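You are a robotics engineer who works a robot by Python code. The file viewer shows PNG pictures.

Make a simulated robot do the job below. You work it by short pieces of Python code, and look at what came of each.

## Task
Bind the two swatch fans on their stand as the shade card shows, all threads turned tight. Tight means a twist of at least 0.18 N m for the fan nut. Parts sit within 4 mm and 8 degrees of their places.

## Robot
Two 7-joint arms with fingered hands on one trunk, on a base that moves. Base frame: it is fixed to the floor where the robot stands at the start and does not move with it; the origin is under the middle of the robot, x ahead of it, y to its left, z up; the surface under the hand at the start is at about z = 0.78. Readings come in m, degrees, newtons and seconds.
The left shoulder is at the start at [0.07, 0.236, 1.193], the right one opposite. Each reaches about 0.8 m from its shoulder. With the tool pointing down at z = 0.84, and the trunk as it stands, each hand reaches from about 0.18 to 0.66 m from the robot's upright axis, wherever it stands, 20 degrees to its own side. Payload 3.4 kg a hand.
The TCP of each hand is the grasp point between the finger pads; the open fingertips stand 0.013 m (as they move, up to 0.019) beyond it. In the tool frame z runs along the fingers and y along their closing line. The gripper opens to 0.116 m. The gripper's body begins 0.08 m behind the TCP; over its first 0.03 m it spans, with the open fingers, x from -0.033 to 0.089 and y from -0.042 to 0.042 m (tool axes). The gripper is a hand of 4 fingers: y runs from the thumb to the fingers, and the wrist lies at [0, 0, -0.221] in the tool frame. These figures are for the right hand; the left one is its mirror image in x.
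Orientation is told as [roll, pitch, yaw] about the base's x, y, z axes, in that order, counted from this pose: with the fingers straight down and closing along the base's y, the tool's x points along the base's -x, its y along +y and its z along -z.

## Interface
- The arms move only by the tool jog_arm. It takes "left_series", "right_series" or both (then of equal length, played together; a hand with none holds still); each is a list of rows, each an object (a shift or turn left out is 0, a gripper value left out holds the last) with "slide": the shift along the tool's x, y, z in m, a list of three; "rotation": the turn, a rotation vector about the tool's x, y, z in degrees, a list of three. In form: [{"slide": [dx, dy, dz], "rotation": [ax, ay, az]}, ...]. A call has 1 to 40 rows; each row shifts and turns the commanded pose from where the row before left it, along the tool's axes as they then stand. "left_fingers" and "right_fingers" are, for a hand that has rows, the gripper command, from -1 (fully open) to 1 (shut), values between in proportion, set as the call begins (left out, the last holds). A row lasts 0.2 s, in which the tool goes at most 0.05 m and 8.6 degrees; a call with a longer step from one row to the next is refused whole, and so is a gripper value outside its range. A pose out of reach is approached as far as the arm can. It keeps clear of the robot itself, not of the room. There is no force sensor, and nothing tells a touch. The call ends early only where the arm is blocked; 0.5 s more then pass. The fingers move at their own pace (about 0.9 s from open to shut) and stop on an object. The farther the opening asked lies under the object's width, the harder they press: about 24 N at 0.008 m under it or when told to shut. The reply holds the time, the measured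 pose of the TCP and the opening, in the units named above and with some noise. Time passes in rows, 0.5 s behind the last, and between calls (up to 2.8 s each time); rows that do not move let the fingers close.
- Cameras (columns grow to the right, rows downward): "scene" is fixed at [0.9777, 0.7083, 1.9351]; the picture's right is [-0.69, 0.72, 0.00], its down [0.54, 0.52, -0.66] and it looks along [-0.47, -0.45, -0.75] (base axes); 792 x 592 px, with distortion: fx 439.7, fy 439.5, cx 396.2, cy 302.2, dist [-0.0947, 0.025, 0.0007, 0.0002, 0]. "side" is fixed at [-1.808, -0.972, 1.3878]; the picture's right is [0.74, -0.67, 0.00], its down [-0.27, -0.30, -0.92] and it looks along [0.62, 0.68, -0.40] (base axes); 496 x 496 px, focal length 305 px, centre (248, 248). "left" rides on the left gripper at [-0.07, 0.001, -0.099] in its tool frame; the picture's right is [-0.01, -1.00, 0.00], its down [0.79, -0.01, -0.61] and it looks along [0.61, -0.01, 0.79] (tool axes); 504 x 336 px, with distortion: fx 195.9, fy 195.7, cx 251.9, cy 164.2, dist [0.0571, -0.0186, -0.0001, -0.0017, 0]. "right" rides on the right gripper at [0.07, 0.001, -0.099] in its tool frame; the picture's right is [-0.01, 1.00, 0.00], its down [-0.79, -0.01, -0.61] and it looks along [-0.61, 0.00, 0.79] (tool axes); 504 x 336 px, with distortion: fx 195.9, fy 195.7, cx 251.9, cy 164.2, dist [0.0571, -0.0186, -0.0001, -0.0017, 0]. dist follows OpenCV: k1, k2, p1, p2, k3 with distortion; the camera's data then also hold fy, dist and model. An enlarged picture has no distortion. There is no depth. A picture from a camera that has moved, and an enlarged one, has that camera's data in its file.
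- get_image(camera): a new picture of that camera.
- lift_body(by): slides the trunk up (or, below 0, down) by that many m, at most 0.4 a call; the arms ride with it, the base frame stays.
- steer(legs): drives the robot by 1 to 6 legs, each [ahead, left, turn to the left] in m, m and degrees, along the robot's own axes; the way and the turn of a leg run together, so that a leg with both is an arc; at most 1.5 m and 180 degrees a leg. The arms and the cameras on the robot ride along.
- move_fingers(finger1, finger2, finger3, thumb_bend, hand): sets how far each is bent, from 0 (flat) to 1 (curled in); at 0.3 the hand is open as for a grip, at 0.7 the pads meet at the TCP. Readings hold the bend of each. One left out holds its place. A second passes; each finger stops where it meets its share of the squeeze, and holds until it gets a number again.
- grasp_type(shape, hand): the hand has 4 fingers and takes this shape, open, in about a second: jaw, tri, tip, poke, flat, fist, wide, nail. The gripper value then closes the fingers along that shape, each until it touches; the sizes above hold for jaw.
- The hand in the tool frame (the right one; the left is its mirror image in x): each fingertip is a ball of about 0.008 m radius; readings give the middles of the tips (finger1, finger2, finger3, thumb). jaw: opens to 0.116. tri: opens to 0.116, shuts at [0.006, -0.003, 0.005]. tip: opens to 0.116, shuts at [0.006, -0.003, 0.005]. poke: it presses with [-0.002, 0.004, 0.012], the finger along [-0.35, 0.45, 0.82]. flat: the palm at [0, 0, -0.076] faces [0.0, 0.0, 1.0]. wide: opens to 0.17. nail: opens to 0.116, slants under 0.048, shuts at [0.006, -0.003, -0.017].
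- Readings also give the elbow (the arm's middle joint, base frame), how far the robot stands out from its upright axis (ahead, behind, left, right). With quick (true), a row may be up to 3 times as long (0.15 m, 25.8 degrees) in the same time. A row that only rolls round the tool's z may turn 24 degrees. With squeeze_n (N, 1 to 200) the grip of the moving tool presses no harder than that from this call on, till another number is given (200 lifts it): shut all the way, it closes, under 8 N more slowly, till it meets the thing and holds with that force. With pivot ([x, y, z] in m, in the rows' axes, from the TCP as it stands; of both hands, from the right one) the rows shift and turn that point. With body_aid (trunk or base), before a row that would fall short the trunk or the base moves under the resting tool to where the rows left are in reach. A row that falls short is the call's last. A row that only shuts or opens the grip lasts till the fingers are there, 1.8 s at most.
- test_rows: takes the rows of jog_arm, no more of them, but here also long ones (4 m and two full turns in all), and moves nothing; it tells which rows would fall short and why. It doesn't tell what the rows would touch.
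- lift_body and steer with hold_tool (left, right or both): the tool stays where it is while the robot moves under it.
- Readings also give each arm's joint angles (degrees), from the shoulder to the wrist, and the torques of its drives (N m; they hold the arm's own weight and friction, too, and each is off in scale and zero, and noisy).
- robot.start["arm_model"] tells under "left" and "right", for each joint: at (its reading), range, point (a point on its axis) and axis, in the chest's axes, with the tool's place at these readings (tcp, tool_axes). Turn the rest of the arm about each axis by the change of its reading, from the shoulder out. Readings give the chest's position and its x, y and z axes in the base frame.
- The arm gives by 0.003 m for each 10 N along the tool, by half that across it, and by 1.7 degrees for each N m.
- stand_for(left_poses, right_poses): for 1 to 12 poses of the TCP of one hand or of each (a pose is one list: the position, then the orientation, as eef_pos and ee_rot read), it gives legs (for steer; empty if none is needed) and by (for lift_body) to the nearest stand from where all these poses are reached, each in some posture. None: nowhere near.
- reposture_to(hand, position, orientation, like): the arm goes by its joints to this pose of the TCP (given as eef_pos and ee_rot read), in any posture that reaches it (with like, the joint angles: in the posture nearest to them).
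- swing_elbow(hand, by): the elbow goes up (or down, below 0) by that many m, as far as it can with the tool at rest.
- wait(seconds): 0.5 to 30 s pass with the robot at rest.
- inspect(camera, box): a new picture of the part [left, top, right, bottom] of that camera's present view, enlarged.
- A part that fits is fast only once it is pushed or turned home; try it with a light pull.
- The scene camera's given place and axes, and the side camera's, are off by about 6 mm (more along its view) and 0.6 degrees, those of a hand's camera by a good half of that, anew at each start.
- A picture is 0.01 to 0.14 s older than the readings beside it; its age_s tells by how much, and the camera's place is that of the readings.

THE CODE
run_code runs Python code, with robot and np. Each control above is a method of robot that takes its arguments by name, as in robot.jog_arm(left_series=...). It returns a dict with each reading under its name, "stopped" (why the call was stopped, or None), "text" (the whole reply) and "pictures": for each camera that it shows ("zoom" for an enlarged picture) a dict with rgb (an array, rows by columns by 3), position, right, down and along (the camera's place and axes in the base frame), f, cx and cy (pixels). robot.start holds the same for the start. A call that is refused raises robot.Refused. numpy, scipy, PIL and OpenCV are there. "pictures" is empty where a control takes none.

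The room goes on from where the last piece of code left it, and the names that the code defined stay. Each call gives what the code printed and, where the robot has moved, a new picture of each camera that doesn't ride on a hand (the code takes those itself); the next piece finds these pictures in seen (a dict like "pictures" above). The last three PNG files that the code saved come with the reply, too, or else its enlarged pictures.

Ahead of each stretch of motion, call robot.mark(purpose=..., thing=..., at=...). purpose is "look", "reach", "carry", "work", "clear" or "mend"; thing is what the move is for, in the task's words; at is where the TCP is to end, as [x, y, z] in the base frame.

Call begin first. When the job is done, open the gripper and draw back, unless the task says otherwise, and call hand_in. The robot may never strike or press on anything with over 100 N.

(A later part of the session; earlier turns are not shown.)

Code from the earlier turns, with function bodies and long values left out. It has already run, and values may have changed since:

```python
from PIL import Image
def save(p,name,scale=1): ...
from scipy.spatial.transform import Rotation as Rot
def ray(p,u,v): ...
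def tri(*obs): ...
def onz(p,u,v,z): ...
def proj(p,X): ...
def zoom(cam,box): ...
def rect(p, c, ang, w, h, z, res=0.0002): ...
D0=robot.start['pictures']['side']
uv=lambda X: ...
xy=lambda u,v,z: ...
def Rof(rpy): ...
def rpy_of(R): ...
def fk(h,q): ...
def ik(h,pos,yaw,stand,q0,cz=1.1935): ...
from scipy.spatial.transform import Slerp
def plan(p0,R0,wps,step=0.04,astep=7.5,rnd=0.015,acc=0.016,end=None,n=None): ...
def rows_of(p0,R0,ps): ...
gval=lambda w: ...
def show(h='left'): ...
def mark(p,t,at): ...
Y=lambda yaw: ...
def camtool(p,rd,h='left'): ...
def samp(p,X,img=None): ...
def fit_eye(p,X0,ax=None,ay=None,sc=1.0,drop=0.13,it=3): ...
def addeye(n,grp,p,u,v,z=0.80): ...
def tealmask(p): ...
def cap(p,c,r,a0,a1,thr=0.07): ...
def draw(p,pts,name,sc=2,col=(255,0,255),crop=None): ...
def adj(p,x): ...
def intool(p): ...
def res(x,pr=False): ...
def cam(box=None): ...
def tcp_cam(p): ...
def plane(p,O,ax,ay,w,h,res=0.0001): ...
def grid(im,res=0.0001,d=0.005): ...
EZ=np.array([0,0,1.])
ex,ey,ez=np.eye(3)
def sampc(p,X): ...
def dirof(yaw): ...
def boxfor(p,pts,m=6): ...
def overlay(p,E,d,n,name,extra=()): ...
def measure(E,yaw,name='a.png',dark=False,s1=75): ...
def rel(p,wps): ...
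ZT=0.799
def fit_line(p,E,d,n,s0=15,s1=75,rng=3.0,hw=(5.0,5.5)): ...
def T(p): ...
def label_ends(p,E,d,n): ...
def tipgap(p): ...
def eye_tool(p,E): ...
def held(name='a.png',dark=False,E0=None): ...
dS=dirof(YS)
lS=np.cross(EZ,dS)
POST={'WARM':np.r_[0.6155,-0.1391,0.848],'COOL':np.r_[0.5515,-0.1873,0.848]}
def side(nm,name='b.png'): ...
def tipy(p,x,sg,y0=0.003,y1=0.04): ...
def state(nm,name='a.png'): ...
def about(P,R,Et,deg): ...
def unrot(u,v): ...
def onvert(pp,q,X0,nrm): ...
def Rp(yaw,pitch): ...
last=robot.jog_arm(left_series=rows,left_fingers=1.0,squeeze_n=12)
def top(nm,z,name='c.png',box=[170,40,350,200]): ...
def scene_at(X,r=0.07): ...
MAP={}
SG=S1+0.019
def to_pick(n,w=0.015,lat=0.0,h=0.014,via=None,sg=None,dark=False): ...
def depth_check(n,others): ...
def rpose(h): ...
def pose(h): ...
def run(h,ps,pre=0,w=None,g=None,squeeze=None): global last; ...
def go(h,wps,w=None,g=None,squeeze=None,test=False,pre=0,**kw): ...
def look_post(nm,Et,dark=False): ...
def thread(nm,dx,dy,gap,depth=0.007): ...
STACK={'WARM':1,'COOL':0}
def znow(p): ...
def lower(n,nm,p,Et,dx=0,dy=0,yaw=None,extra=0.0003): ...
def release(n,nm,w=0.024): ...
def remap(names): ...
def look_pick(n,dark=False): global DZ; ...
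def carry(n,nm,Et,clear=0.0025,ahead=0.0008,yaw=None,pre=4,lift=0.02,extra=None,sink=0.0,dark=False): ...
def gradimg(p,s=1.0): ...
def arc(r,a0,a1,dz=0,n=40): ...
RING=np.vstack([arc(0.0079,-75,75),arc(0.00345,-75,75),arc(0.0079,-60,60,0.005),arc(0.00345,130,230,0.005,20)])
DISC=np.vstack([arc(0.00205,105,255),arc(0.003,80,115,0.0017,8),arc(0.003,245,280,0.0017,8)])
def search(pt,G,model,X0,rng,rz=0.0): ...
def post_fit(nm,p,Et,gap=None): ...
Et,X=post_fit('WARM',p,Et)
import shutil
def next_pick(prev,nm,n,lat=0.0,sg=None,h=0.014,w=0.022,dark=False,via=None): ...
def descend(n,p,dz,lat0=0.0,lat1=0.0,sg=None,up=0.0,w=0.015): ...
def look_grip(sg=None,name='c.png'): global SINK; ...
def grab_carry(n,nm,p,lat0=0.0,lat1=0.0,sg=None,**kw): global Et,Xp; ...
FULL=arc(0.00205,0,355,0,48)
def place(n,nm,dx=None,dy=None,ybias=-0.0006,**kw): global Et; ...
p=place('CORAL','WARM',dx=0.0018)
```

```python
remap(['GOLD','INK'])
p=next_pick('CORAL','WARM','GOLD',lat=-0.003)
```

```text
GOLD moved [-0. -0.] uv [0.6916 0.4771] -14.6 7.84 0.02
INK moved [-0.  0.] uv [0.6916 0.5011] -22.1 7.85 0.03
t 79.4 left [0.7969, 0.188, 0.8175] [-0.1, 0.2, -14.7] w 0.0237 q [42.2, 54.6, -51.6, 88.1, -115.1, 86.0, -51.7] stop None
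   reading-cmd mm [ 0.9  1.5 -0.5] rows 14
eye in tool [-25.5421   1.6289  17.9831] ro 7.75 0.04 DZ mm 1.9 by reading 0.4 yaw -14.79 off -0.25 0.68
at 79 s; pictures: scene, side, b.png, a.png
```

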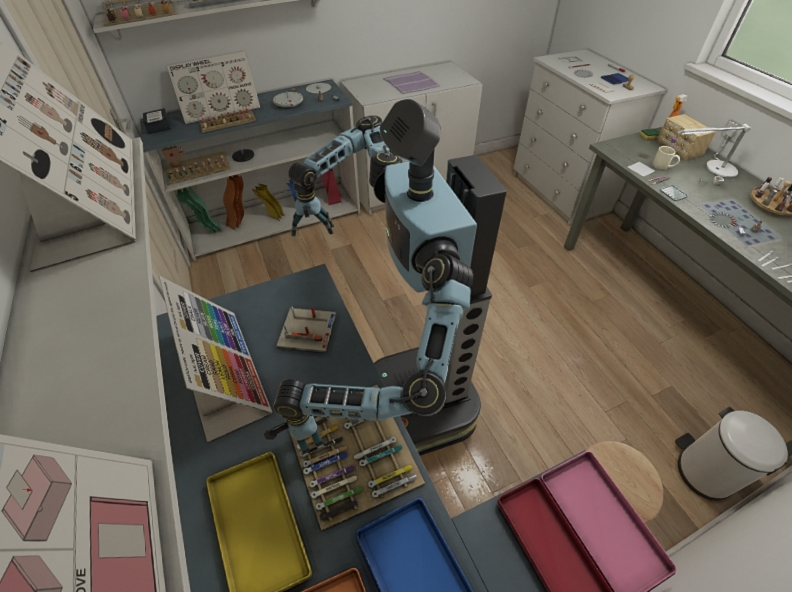

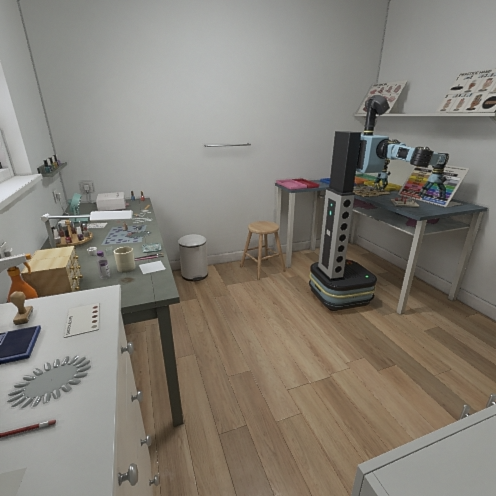

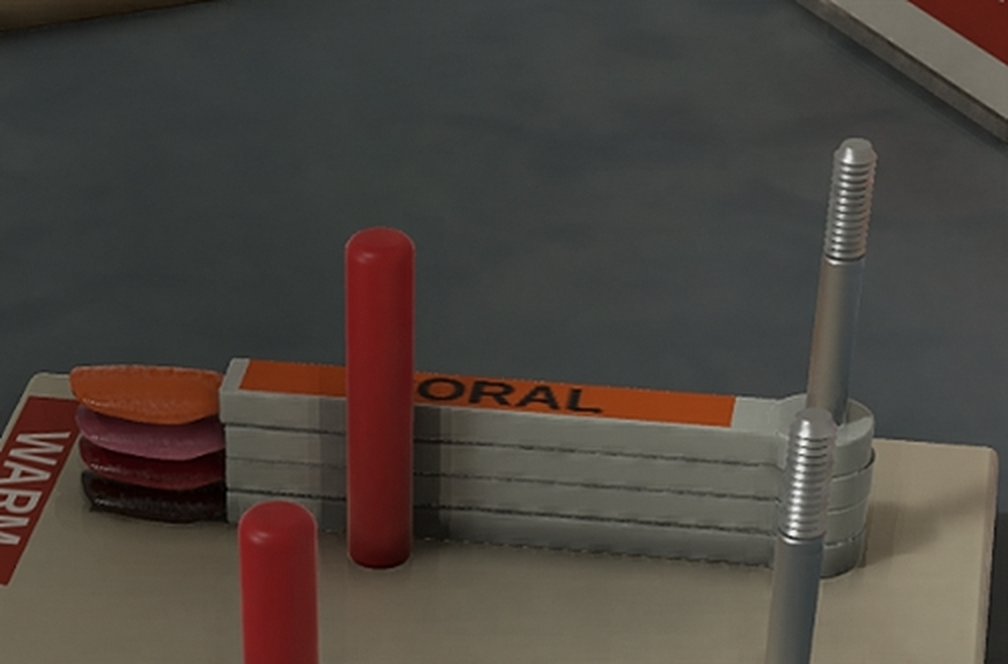

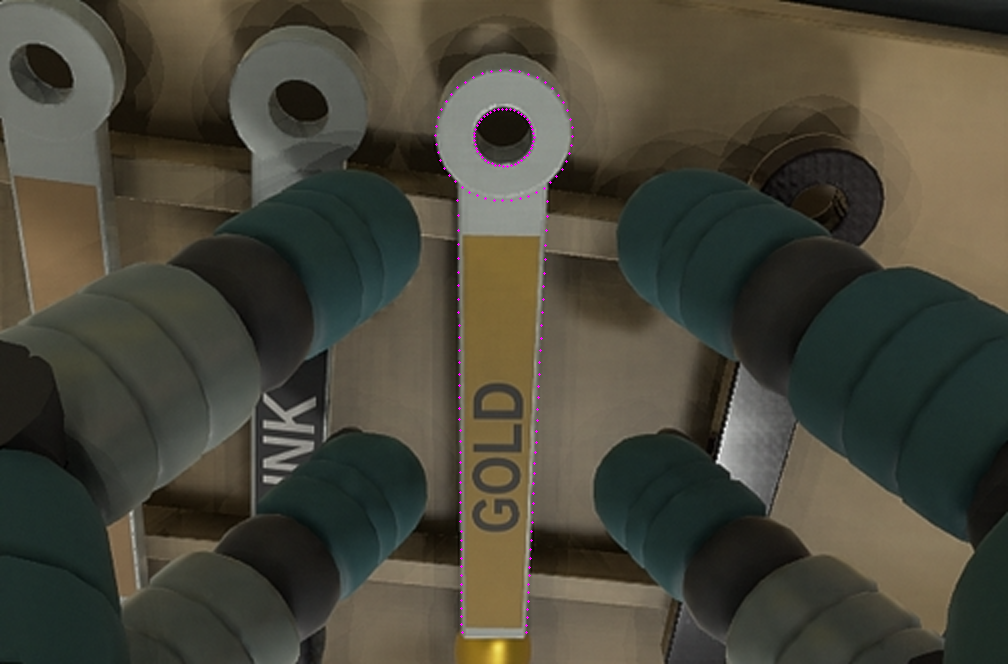

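```python
dz=depth_check('GOLD',['NAVY','GOLD']);DZ=dz
p,E=descend('GOLD',p,DZ,lat0=-0.0035,lat1=-0.006,sg=0.0235)
```

```text
spacing 71.93979285612365 72.29218936711484 plane lower by mm 0.5621929562810134
t 80.8 left [0.7959, 0.1832, 0.8051] [0.3, 0.2, -14.7] w 0.0149 q [42.0, 52.9, -52.5, 86.0, -116.5, 84.8, -51.9] stop None
   reading-cmd mm [-0.7  1.3  0.8] rows 4
grip: eye in tool [-23.8913  -0.5753   5.    ] 3.65 7.69 0.07 too high by mm 2.4 [[-0.019, 0.0145, 0.0036], [0.0187, 0.0153, 0.0039], [0.0196, -0.0148, 0.0055], [-0.019, -0.0159, 0.005]]
at 81 s; pictures: scene, side, c.png
```

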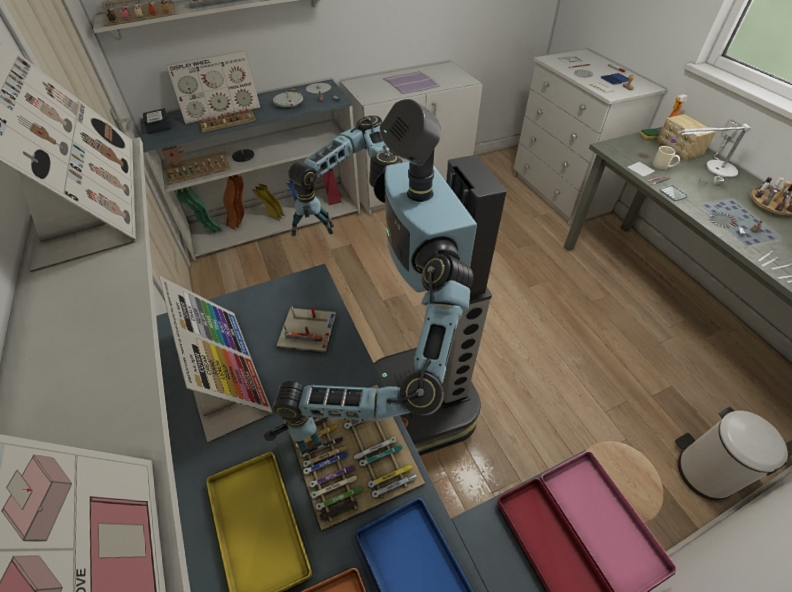

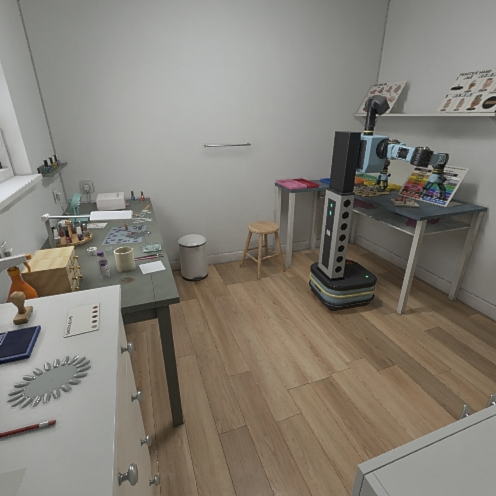

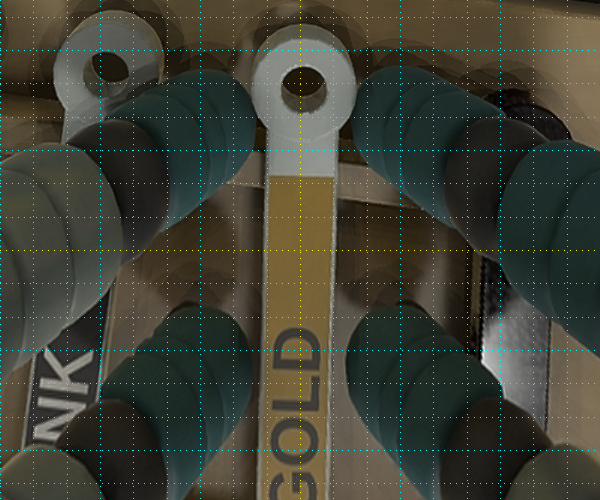

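```python
def look_grip(sg=None,name='c.png'):
    global SINK
    sg=SG if sg is None else sg
    p=cam([165,75,350,200]);pt=T(p)
    Image.fromarray(grid(plane(pt,np.array([0.0,0,0.005]),-ey,-ex,0.09,0.075,0.00015),0.00015,0.005)).save(name)
    pe=T(cam([228,92,288,136]));E,ri,ro,e=fit_eye(pe,np.array([-sg,0,0.005]))
    SINK=0.7*(11.42/(ro+ri)-1)*0.102+0.3*(znow(p)-0.804);print('grip: eye in tool',E*1000,round(ri,2),round(ro,2),round(e,2),'too high by mm',round(SINK*1000,1),round((znow(p)-0.804)*1000,1),last['left_fingertips'])
    return p,E
def look_pick(n,dark=False):
    global DZ
    E,yaw=MAP[n];E=E.copy();E[2]=ZT
    full=cam();d=dirof(yaw);l=np.cross(EZ,d)
    pe=cam(boxfor(full,[E-0.014*d+0.016*l,E-0.014*d-0.016*l,E+0.014*d]))
    E,ri,ro,e=fit_eye(pe,E);d1=(11.42/(ro+ri)-1)*(full['position'][2]-ZT);d2=rpose('left')[0][2]-tcp_cam(pe)[0][2];DZ=0.6*d1+0.4*d2
    p=cam(boxfor(full,[E-0.012*d+0.03*l,E-0.012*d-0.03*l,E+0.088*d]))
    o,a,sc=fit_line(p,E,d,EZ,s1=80);yaw=yaw+np.degrees(a);overlay(p,E,dirof(yaw),EZ,'a.png');MAP[n]=[E,yaw]
    print('eye in tool',eye_tool(p,E)*1000,'ri,ro',round(ri,2),round(ro,2),round(e,2),'DZ mm',round(d1*1000,1),'by reading',round(d2*1000,1),'yaw',round(yaw,2),'off',round(o*1000,2),round(sc,2))
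    return p
Et=np.array([-0.0256,0,0.005])
p=carry('GOLD','WARM',Et,sink=0.0008,clear=0.003);Et,Xp=post_fit('WARM',p,Et)
```

```text
t 84.7 left [0.5984, -0.1177, 0.8604] [-0.1, 0.3, -54.6] w 0.0071 q [57.4, 7.5, -69.4, 81.9, -124.6, 98.8, -51.2] stop None
   reading-cmd mm [-1.9 -0.5 -0.6] rows 16
post in tool (by readings) [-26.4903   0.7327  10.823 ] eye [-25.6   0.    5. ] [ -0.1923   0.1974 -54.4771] [[-0.0187, 0.0117, 0.0049], [0.0181, 0.0121, 0.0051], [0.0188, -0.0109, 0.0036], [-0.0192, -0.0103, 0.0037]]
ring [-25.77   0.39   5.  ] post [-25.58     1.66    11.3958] delta [0.19 1.27] gap 1.4 0.49 0.5
at 85 s; pictures: scene, side, b.png, a.png
```

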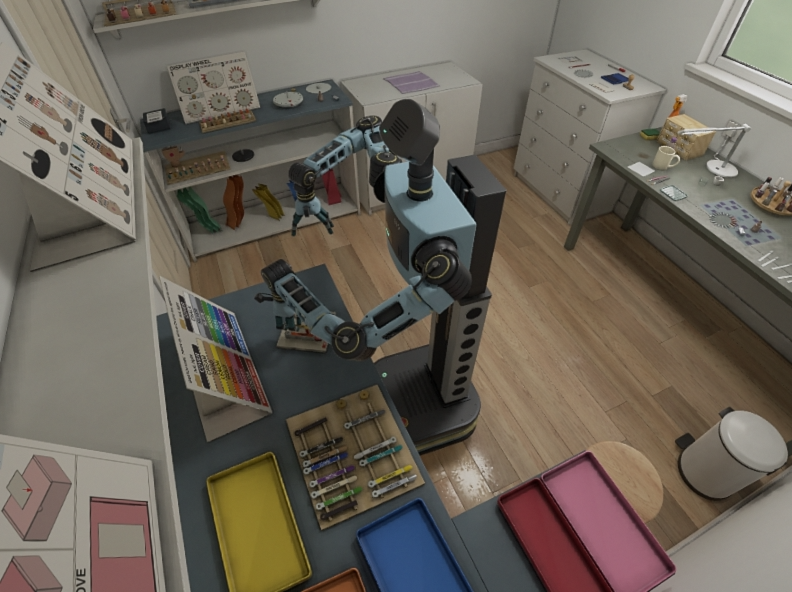

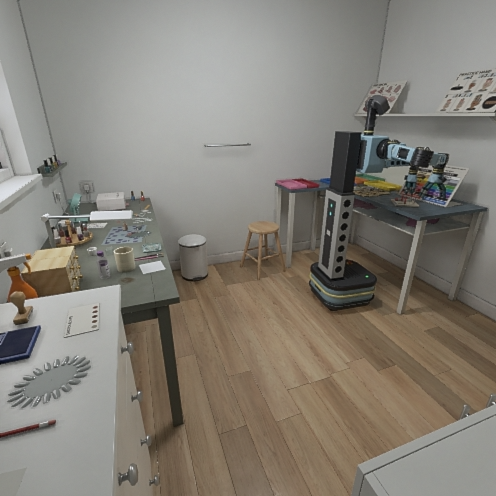

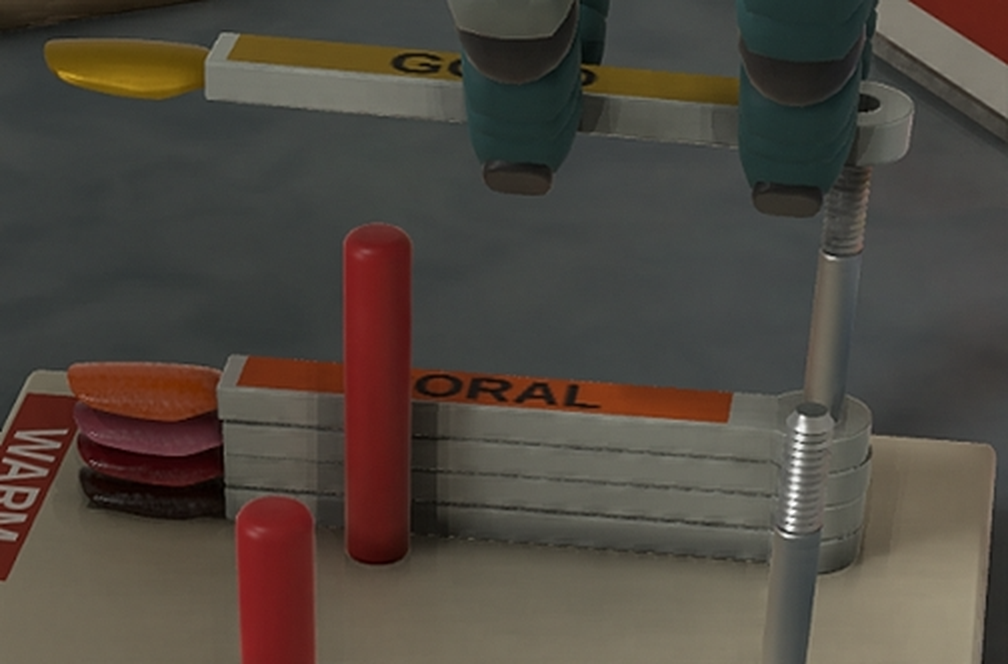

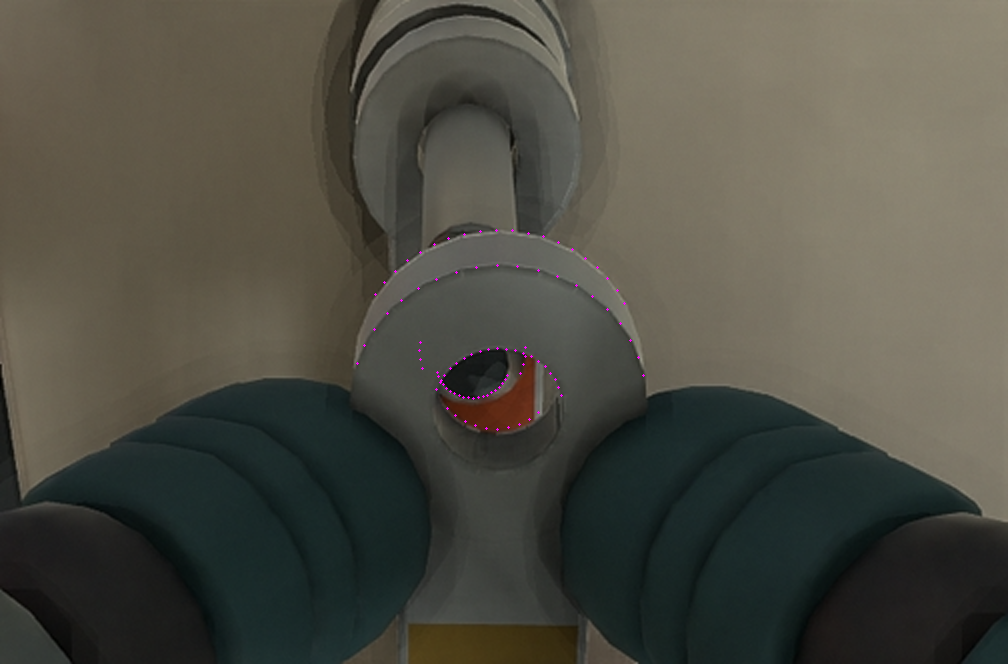

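```python
p=place('GOLD','WARM',dx=0.0001,ybias=-0.0008)
```

```text
t 85.9 left [0.6011, -0.1177, 0.8533] [-0.2, 0.2, -54.6] w 0.0076 q [56.8, 7.7, -69.8, 81.5, -124.9, 97.7, -51.6] stop None
   reading-cmd mm [ 0.5 -0.8  0.7] rows 5
post in tool (by readings) [-27.0637   0.2678   3.767 ] eye [-25.77   0.39   5.  ] [ -0.2141   0.1228 -54.4201] [[-0.0187, 0.0117, 0.0049], [0.0181, 0.0121, 0.0051], [0.0188, -0.0109, 0.0036], [-0.0176, -0.0111, 0.0037]]
threaded: ring moved [0.01 0.01] post-ring [ 0.52 -0.16 -0.7 ] 0.45 0.4
cmd offset at post [0.2399 1.8251]
t 87.5 left [0.5975, -0.117, 0.8271] [0.0, 0.1, -53.0] w 0.0083 q [55.1, 7.1, -71.6, 78.4, -126.5, 94.3, -51.1] stop None
   reading-cmd mm [-2.2  0.3  5.1] rows 5
z 0.827179946692757 want 0.8217000000000001 [[-0.02, 0.0075, 0.0013], [0.0182, 0.0075, 0.0032], [0.0188, -0.0082, 0.0026], [-0.0172, -0.0082, 0.003]]
at 87 s; pictures: scene, side, c.png, b.png, a.png
```

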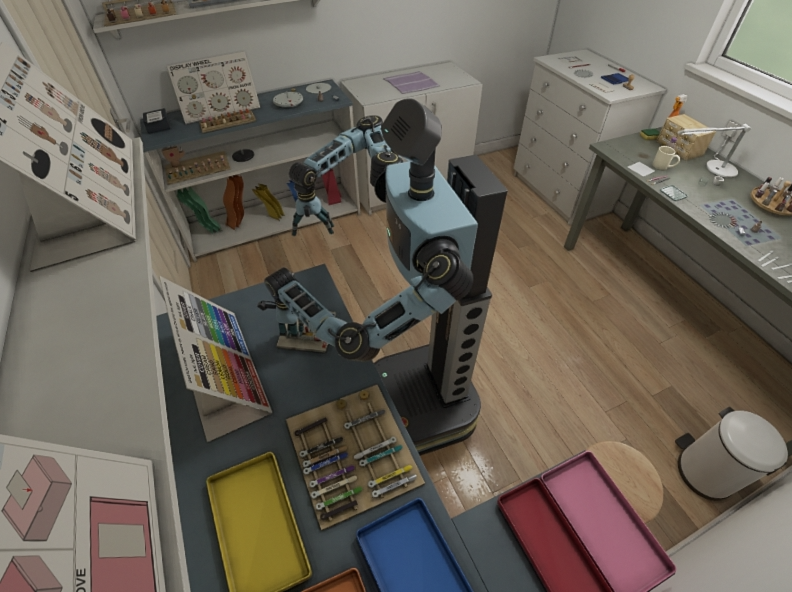

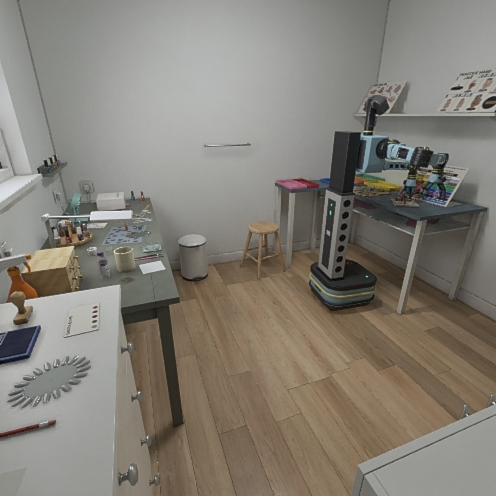

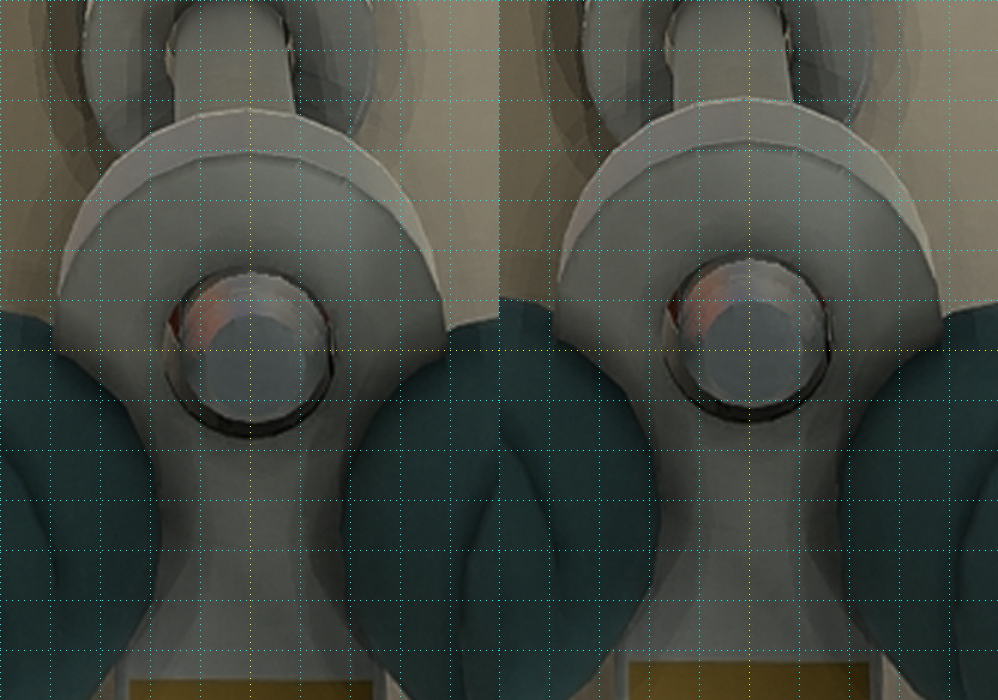

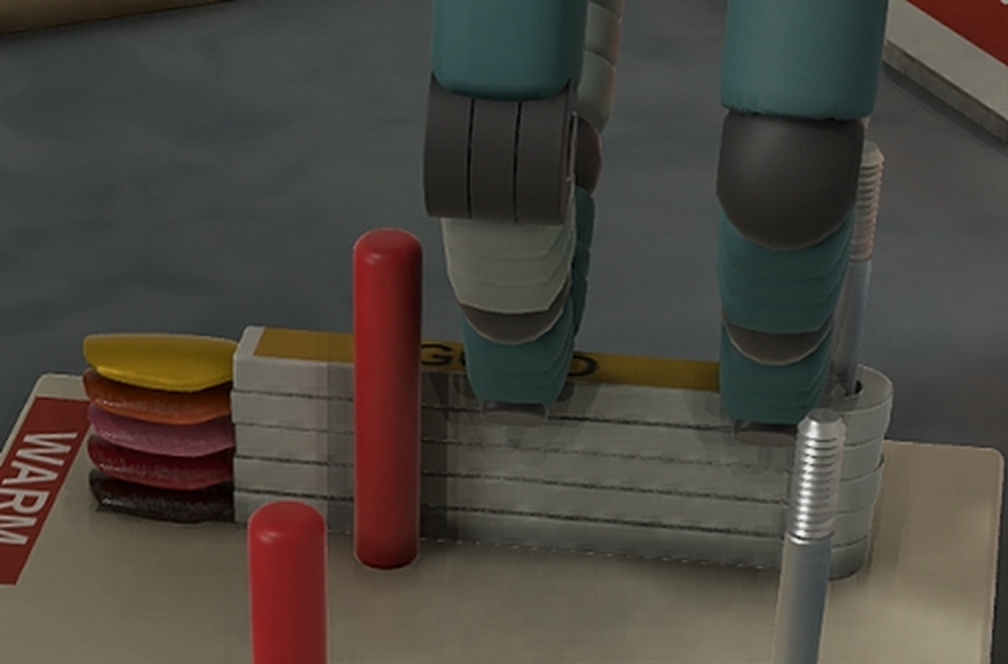

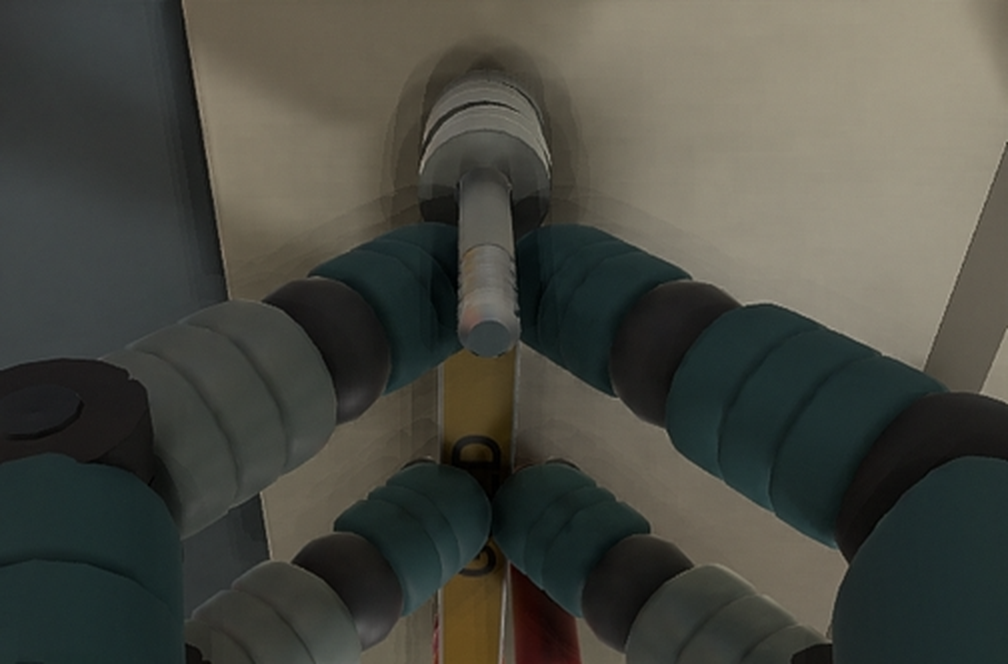

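```python
def next_pick(prev,nm,n,lat=0.0,sg=None,h=0.014,w=0.022,dark=False,via=None,pre=2):
    E,yaw=MAP[n];sg=SG if sg is None else sg
    G=E+sg*dirof(yaw)+lat*Y(yaw)[:,1];G[2]=ZT+0.005;H=G+[0,0,h]
    P,R=pose('left');U=P.copy();U[2]=0.878
    m=H+(U-H)*0.12;m[2]=H[2]+0.03
    k=U+(H-U)*0.2;k[2]=0.88
    mark('reach',n+' swatch stick',G)
    go('left',[(U,None)]+(via or [(k,Slerp([0,1],Rot.from_matrix([R,Y(yaw)]))(0.2).as_matrix())])+[(m,Y(yaw)),(H,None)],w=w,pre=pre,step=0.046,rnd=0.006)
    STACK[nm]+=1;side(nm);stand_scene()
    return look_pick(n,dark) if not dark else None
def stand_scene(name='c.png'):
    ps=scene_at(np.r_[0.55,-0.125,0.81],0.085);ims=[]
    for nm in('WARM','COOL'):
        X=POST[nm].copy();X[2]=0.792+0.005*STACK[nm];ims.append(grid(plane(ps,X+0.05*dS,dS,lS,0.15,0.05,0.00015),0.00015,0.01))
    Image.fromarray(np.vstack(ims[::-1])).save(name);return ps
SG=0.023
remap(['LEMON','SILVER','INK'])
p=next_pick('GOLD','WARM','LEMON',lat=-0.002,pre=0)
```

```text
LEMON moved [-0. -0.] uv [0.5548 0.6486] -22.1 7.81 0.04
SILVER moved [-0. -0.] uv [0.5548 0.6753] -22.1 7.8 0.03
INK moved [-0. -0.] uv [0.6916 0.5011] -22.1 7.85 0.03
t 91.8 left [0.7375, 0.3997, 0.8171] [0.2, 0.0, -22.3] w 0.0215 q [28.2, 96.3, -60.9, 102.9, -91.9, 57.2, -75.8] stop None
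   reading-cmd mm [ 2.2 -0.7 -0.9] rows 15
eye in tool [-22.8522   1.0199  16.2839] ri,ro 3.51 7.78 0.04 DZ mm 1.3 by reading 1.8 yaw -22.12 off -0.1 0.66
at 92 s; pictures: scene, side, b.png, c.png, a.png
```

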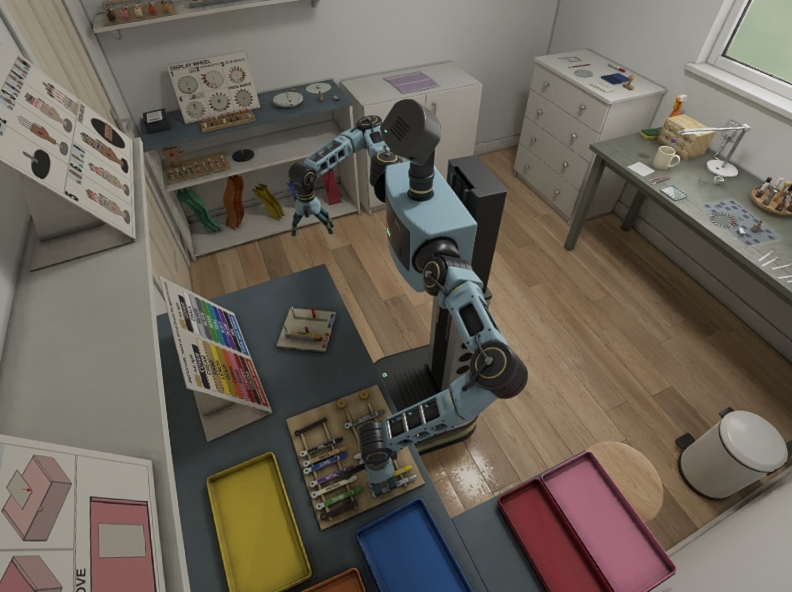

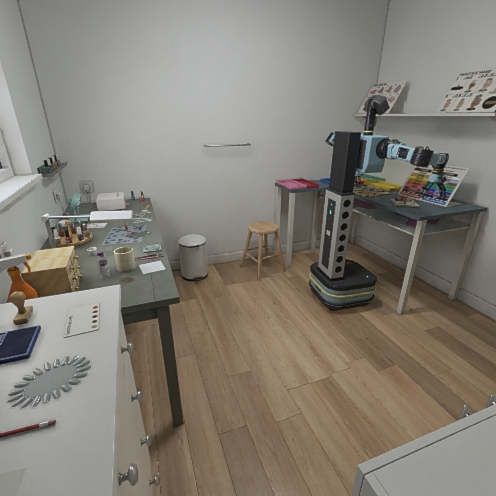

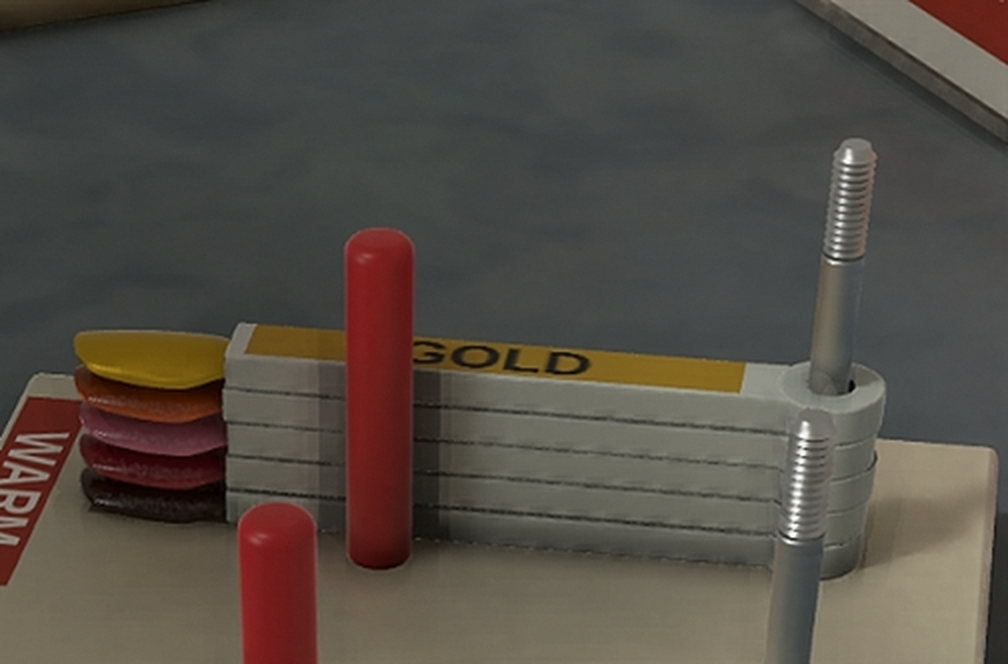

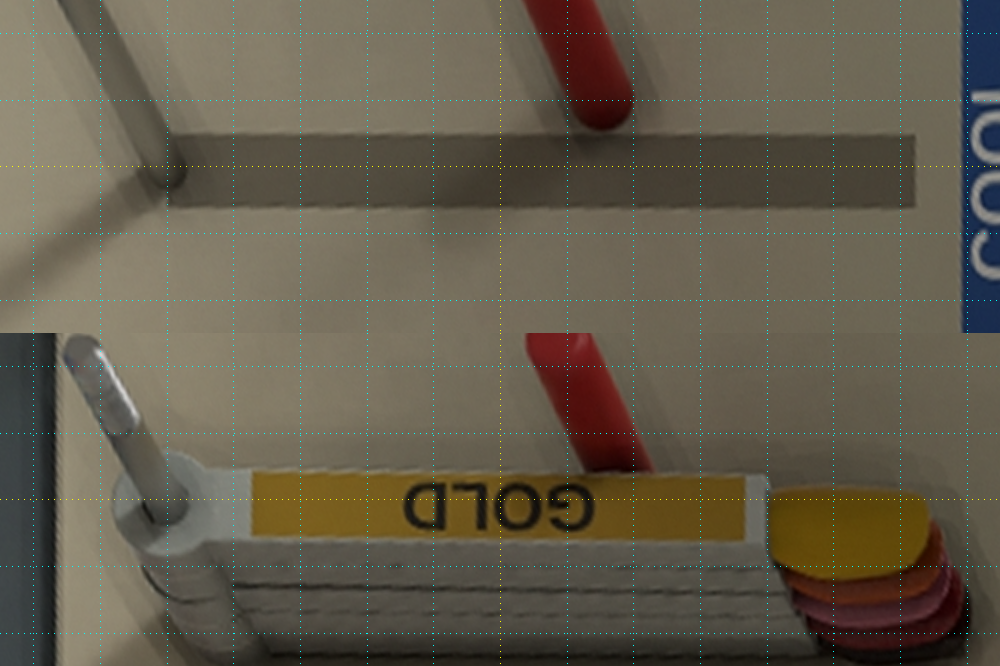

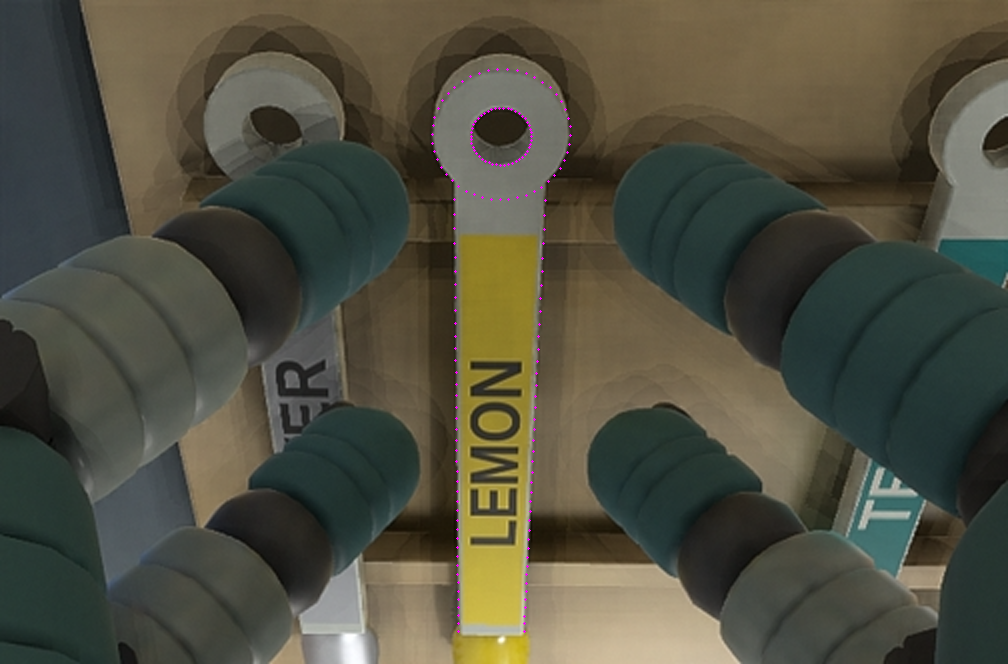

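```python
UP=-0.0018
def grab_carry(n,nm,p,lat0=0.0,lat1=0.0,sg=None,w=0.015,**kw):
    global Et,Xp
    p,E=descend(n,p,DZ,lat0=lat0,lat1=lat1,sg=sg,up=UP,w=w)
    sk=SINK-UP
    assert abs(sk)<0.0028 and abs(E[1])<0.0035,'check the grip'
    Et=np.array([-0.0250,0,0.005+UP])
    p=carry(n,nm,Et,sink=float(np.clip(sk,-0.0005,0.002)),clear=0.003,**kw)
    Et,Xp=post_fit(nm,p,Et);return p
p=grab_carry('LEMON','WARM',p,lat0=-0.0025,lat1=-0.0068)
```

```text
t 93.2 left [0.7323, 0.3954, 0.8083] [0.1, -0.1, -21.9] w 0.0154 q [27.5, 95.4, -61.4, 103.0, -93.1, 55.8, -74.1] stop None
   reading-cmd mm [-0.1  0.   4.9] rows 5
grip: eye in tool [-26.4527   1.3818   5.    ] 3.38 7.49 0.09 too high by mm 4.7 3.3 [[-0.0185, 0.0161, 0.0039], [0.0185, 0.0159, 0.0056], [0.0189, -0.0147, 0.0051], [-0.0174, -0.0141, 0.0036]]
Traceback (most recent call last):
  File "code59", line 11, in <module>
    p=grab_carry('LEMON','WARM',p,lat0=-0.0025,lat1=-0.0068)
  File "code59", line 7, in grab_carry
    assert abs(sk)<0.0028 and abs(E[1])<0.0035,'check the grip'
           ^^^^^^^^^^^^^^^^^^^^^^^^^^^^^^^^^^^
AssertionError: check the grip
at 93 s; pictures: scene, side, c.png
```

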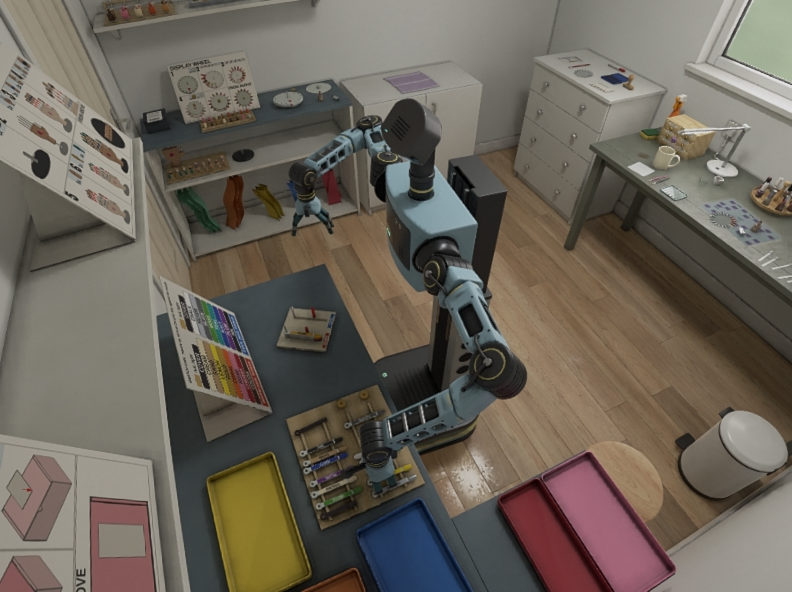

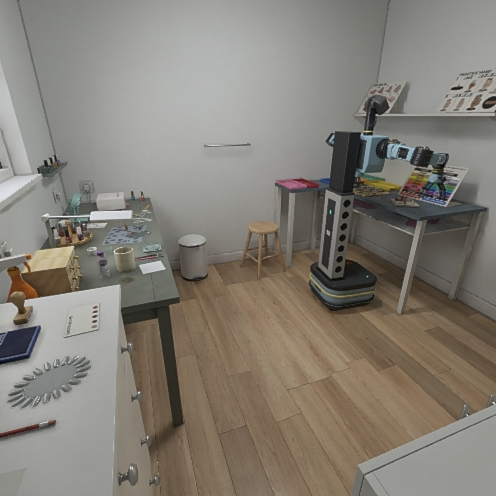

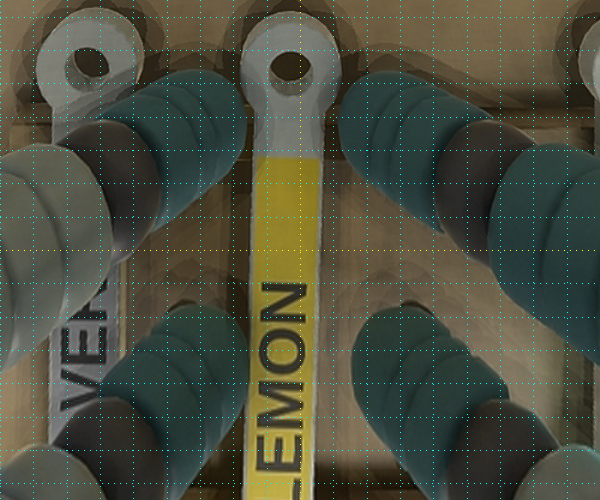

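```python
P,R=pose('left');c=R@np.array([-0.0025,0.0008,0])
mark('mend','LEMON swatch stick',P+c)
run('left',[(P+[0,0,0.004],R),(P+c+[0,0,0.0065],R),(P+c+[0,0,0.005],R),(P+c+[0,0,0.002],R),(P+c-[0,0,0.0005],R)])
p,E=look_grip(0.022)
```

```text
t 94.6 left [0.7359, 0.3937, 0.8035] [-0.4, 0.3, -21.9] w 0.0137 q [27.4, 94.2, -61.2, 101.9, -93.1, 56.4, -74.6] stop None
   reading-cmd mm [ 0.9 -1.5  0.6] rows 5
grip: eye in tool [-21.524   -0.2384   5.    ] 3.56 7.97 0.04 too high by mm -1.0 -1.3 [[-0.019, 0.0151, 0.0054], [0.0185, 0.0159, 0.0056], [0.0189, -0.0147, 0.0051], [-0.0179, -0.0157, 0.0045]]
at 95 s; pictures: scene, side, c.png
```

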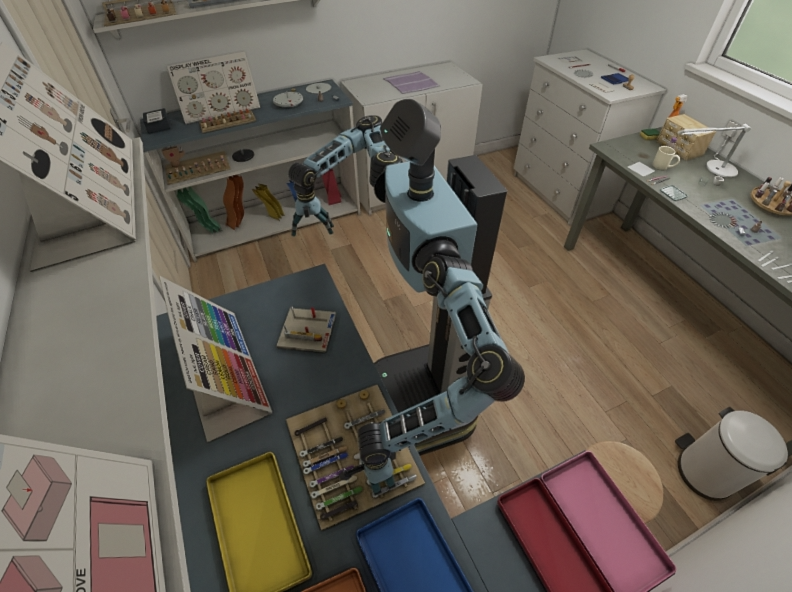

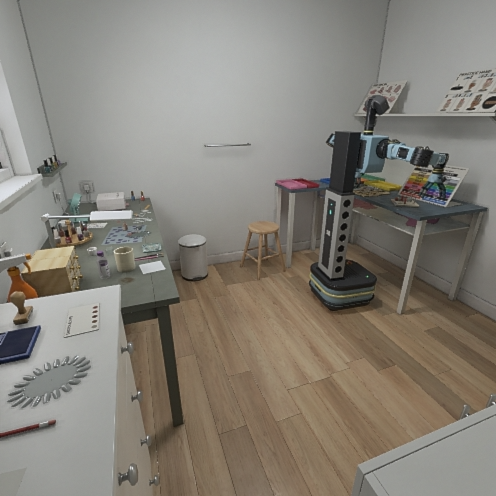

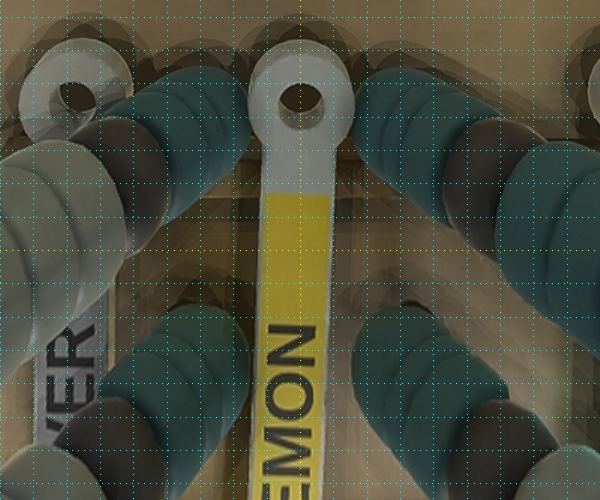

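```python
SG=0.022
def post_fit(nm,p,Et,gap=None,rng=0.002):
    pt=T(p);G=gradimg(p);E,s=search(pt,G,RING,Et,0.0035)
    Xz=znow(p)-POST[nm][2] if gap is None else E[2]+0.005+gap
    X,s2=search(pt,G,DISC,np.r_[E[0]+0.0008,E[1],Xz],rng)
    draw(pt,proj(pt,np.vstack([E+RING[::2],X+DISC[::2]])),'a.png')
    print('ring',E*1000,'post',X*1000,'delta',np.round((X-E)[:2]*1000,2),'gap',round((X[2]-E[2]-0.005)*1000,1),round(s,2),round(s2,2));return E,X
Et=np.array([-0.0238,0,0.0035])
p=carry('LEMON','WARM',Et,sink=0.0005,clear=0.003);Et,Xp=post_fit('WARM',p,Et)
```

```text
t 100.4 left [0.5996, -0.1207, 0.8607] [0.0, -0.2, -54.6] w 0.0039 q [58.2, 7.5, -70.5, 81.2, -123.8, 97.6, -51.2] stop None
   reading-cmd mm [-2.5 -1.8  1.2] rows 19
post in tool (by readings) [-22.7794   0.1192   9.0022] eye [-23.8   0.    3.5] [  0.1067  -0.0892 -54.5841] [[-0.0191, 0.0071, 0.0032], [0.0188, 0.0064, 0.0029], [0.0192, -0.0066, 0.0031], [-0.0177, -0.0102, 0.0051]]
ring [-24.32   2.03   3.5 ] post [-24.17    -0.27    10.5707] delta [ 0.15 -2.3 ] gap 2.1 0.26 0.46
at 101 s; pictures: scene, side, b.png, a.png
```

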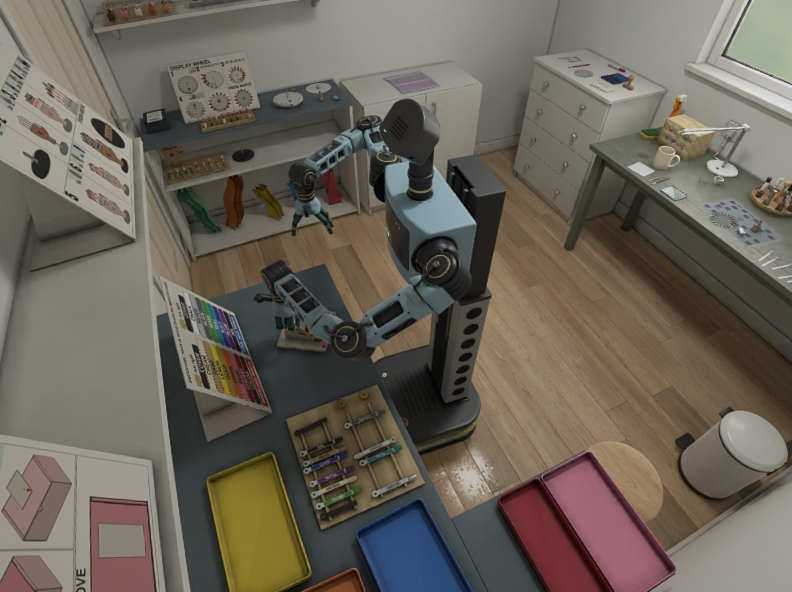

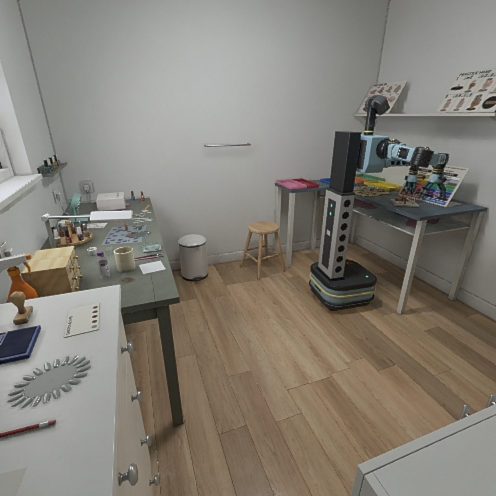

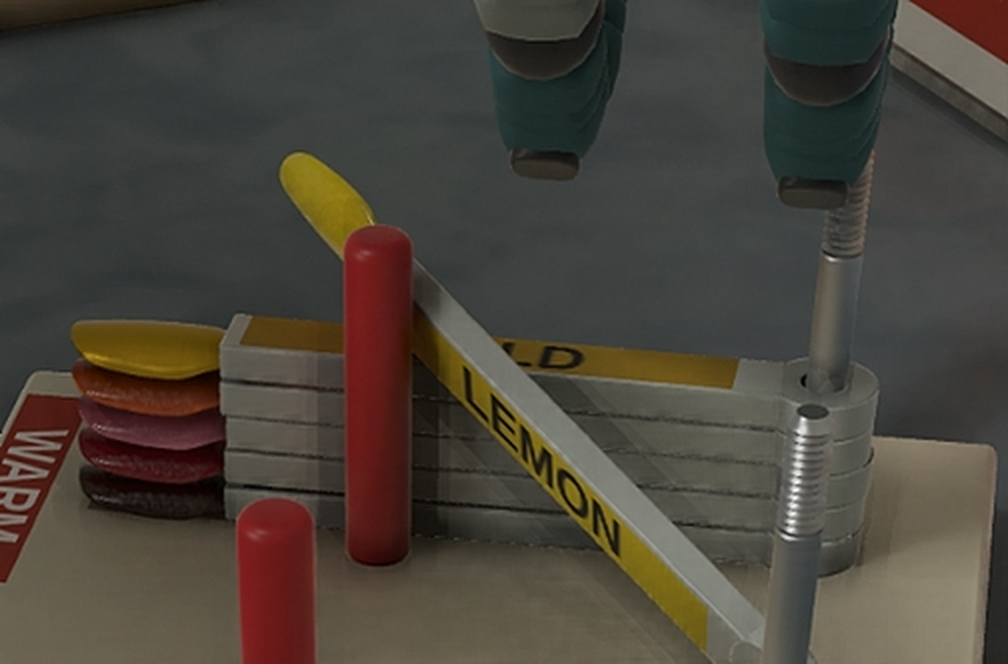

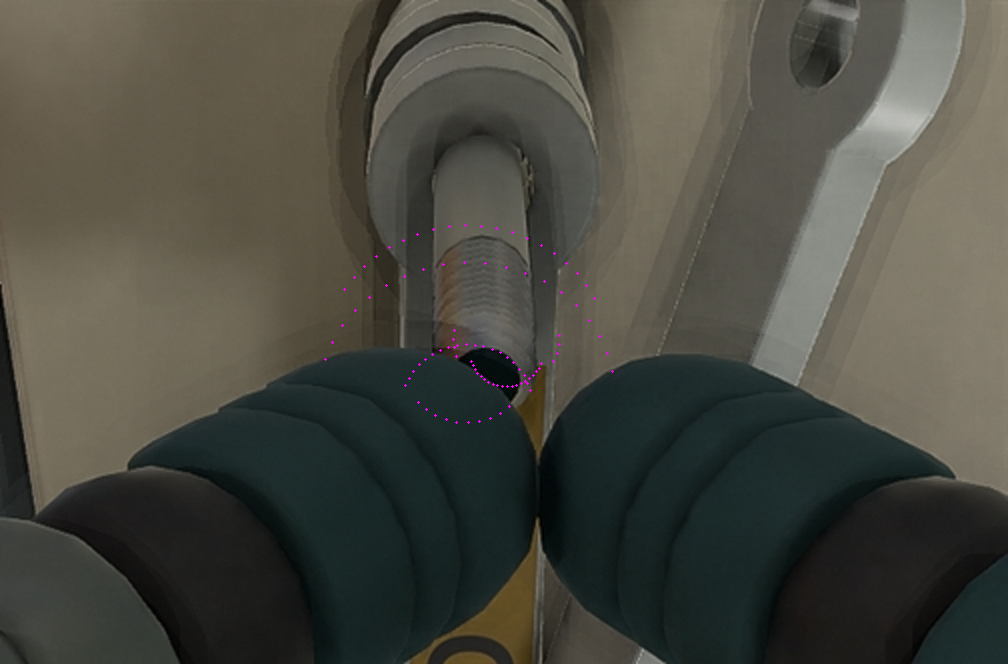

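```python
p=cam([130,0,430,200]);save(p,'a.png',2);pl1=p
pr=zoom('right',[200,215,300,295]);prl1=pr;im=Image.fromarray(pr['rgb']).rotate(180);im.resize((im.width*2,im.height*2),Image.LANCZOS).save('b.png')
c=POST['WARM']+0.04*dS-[0,0,0.03]
q=proj(D0,c)[0];z=zoom('side',[q[0]-11,q[1]-11,q[0]+11,q[1]+11]);save(z,'c.png',2);psl1=z
```

```text
at 101 s; pictures: a.png, b.png, c.png
```

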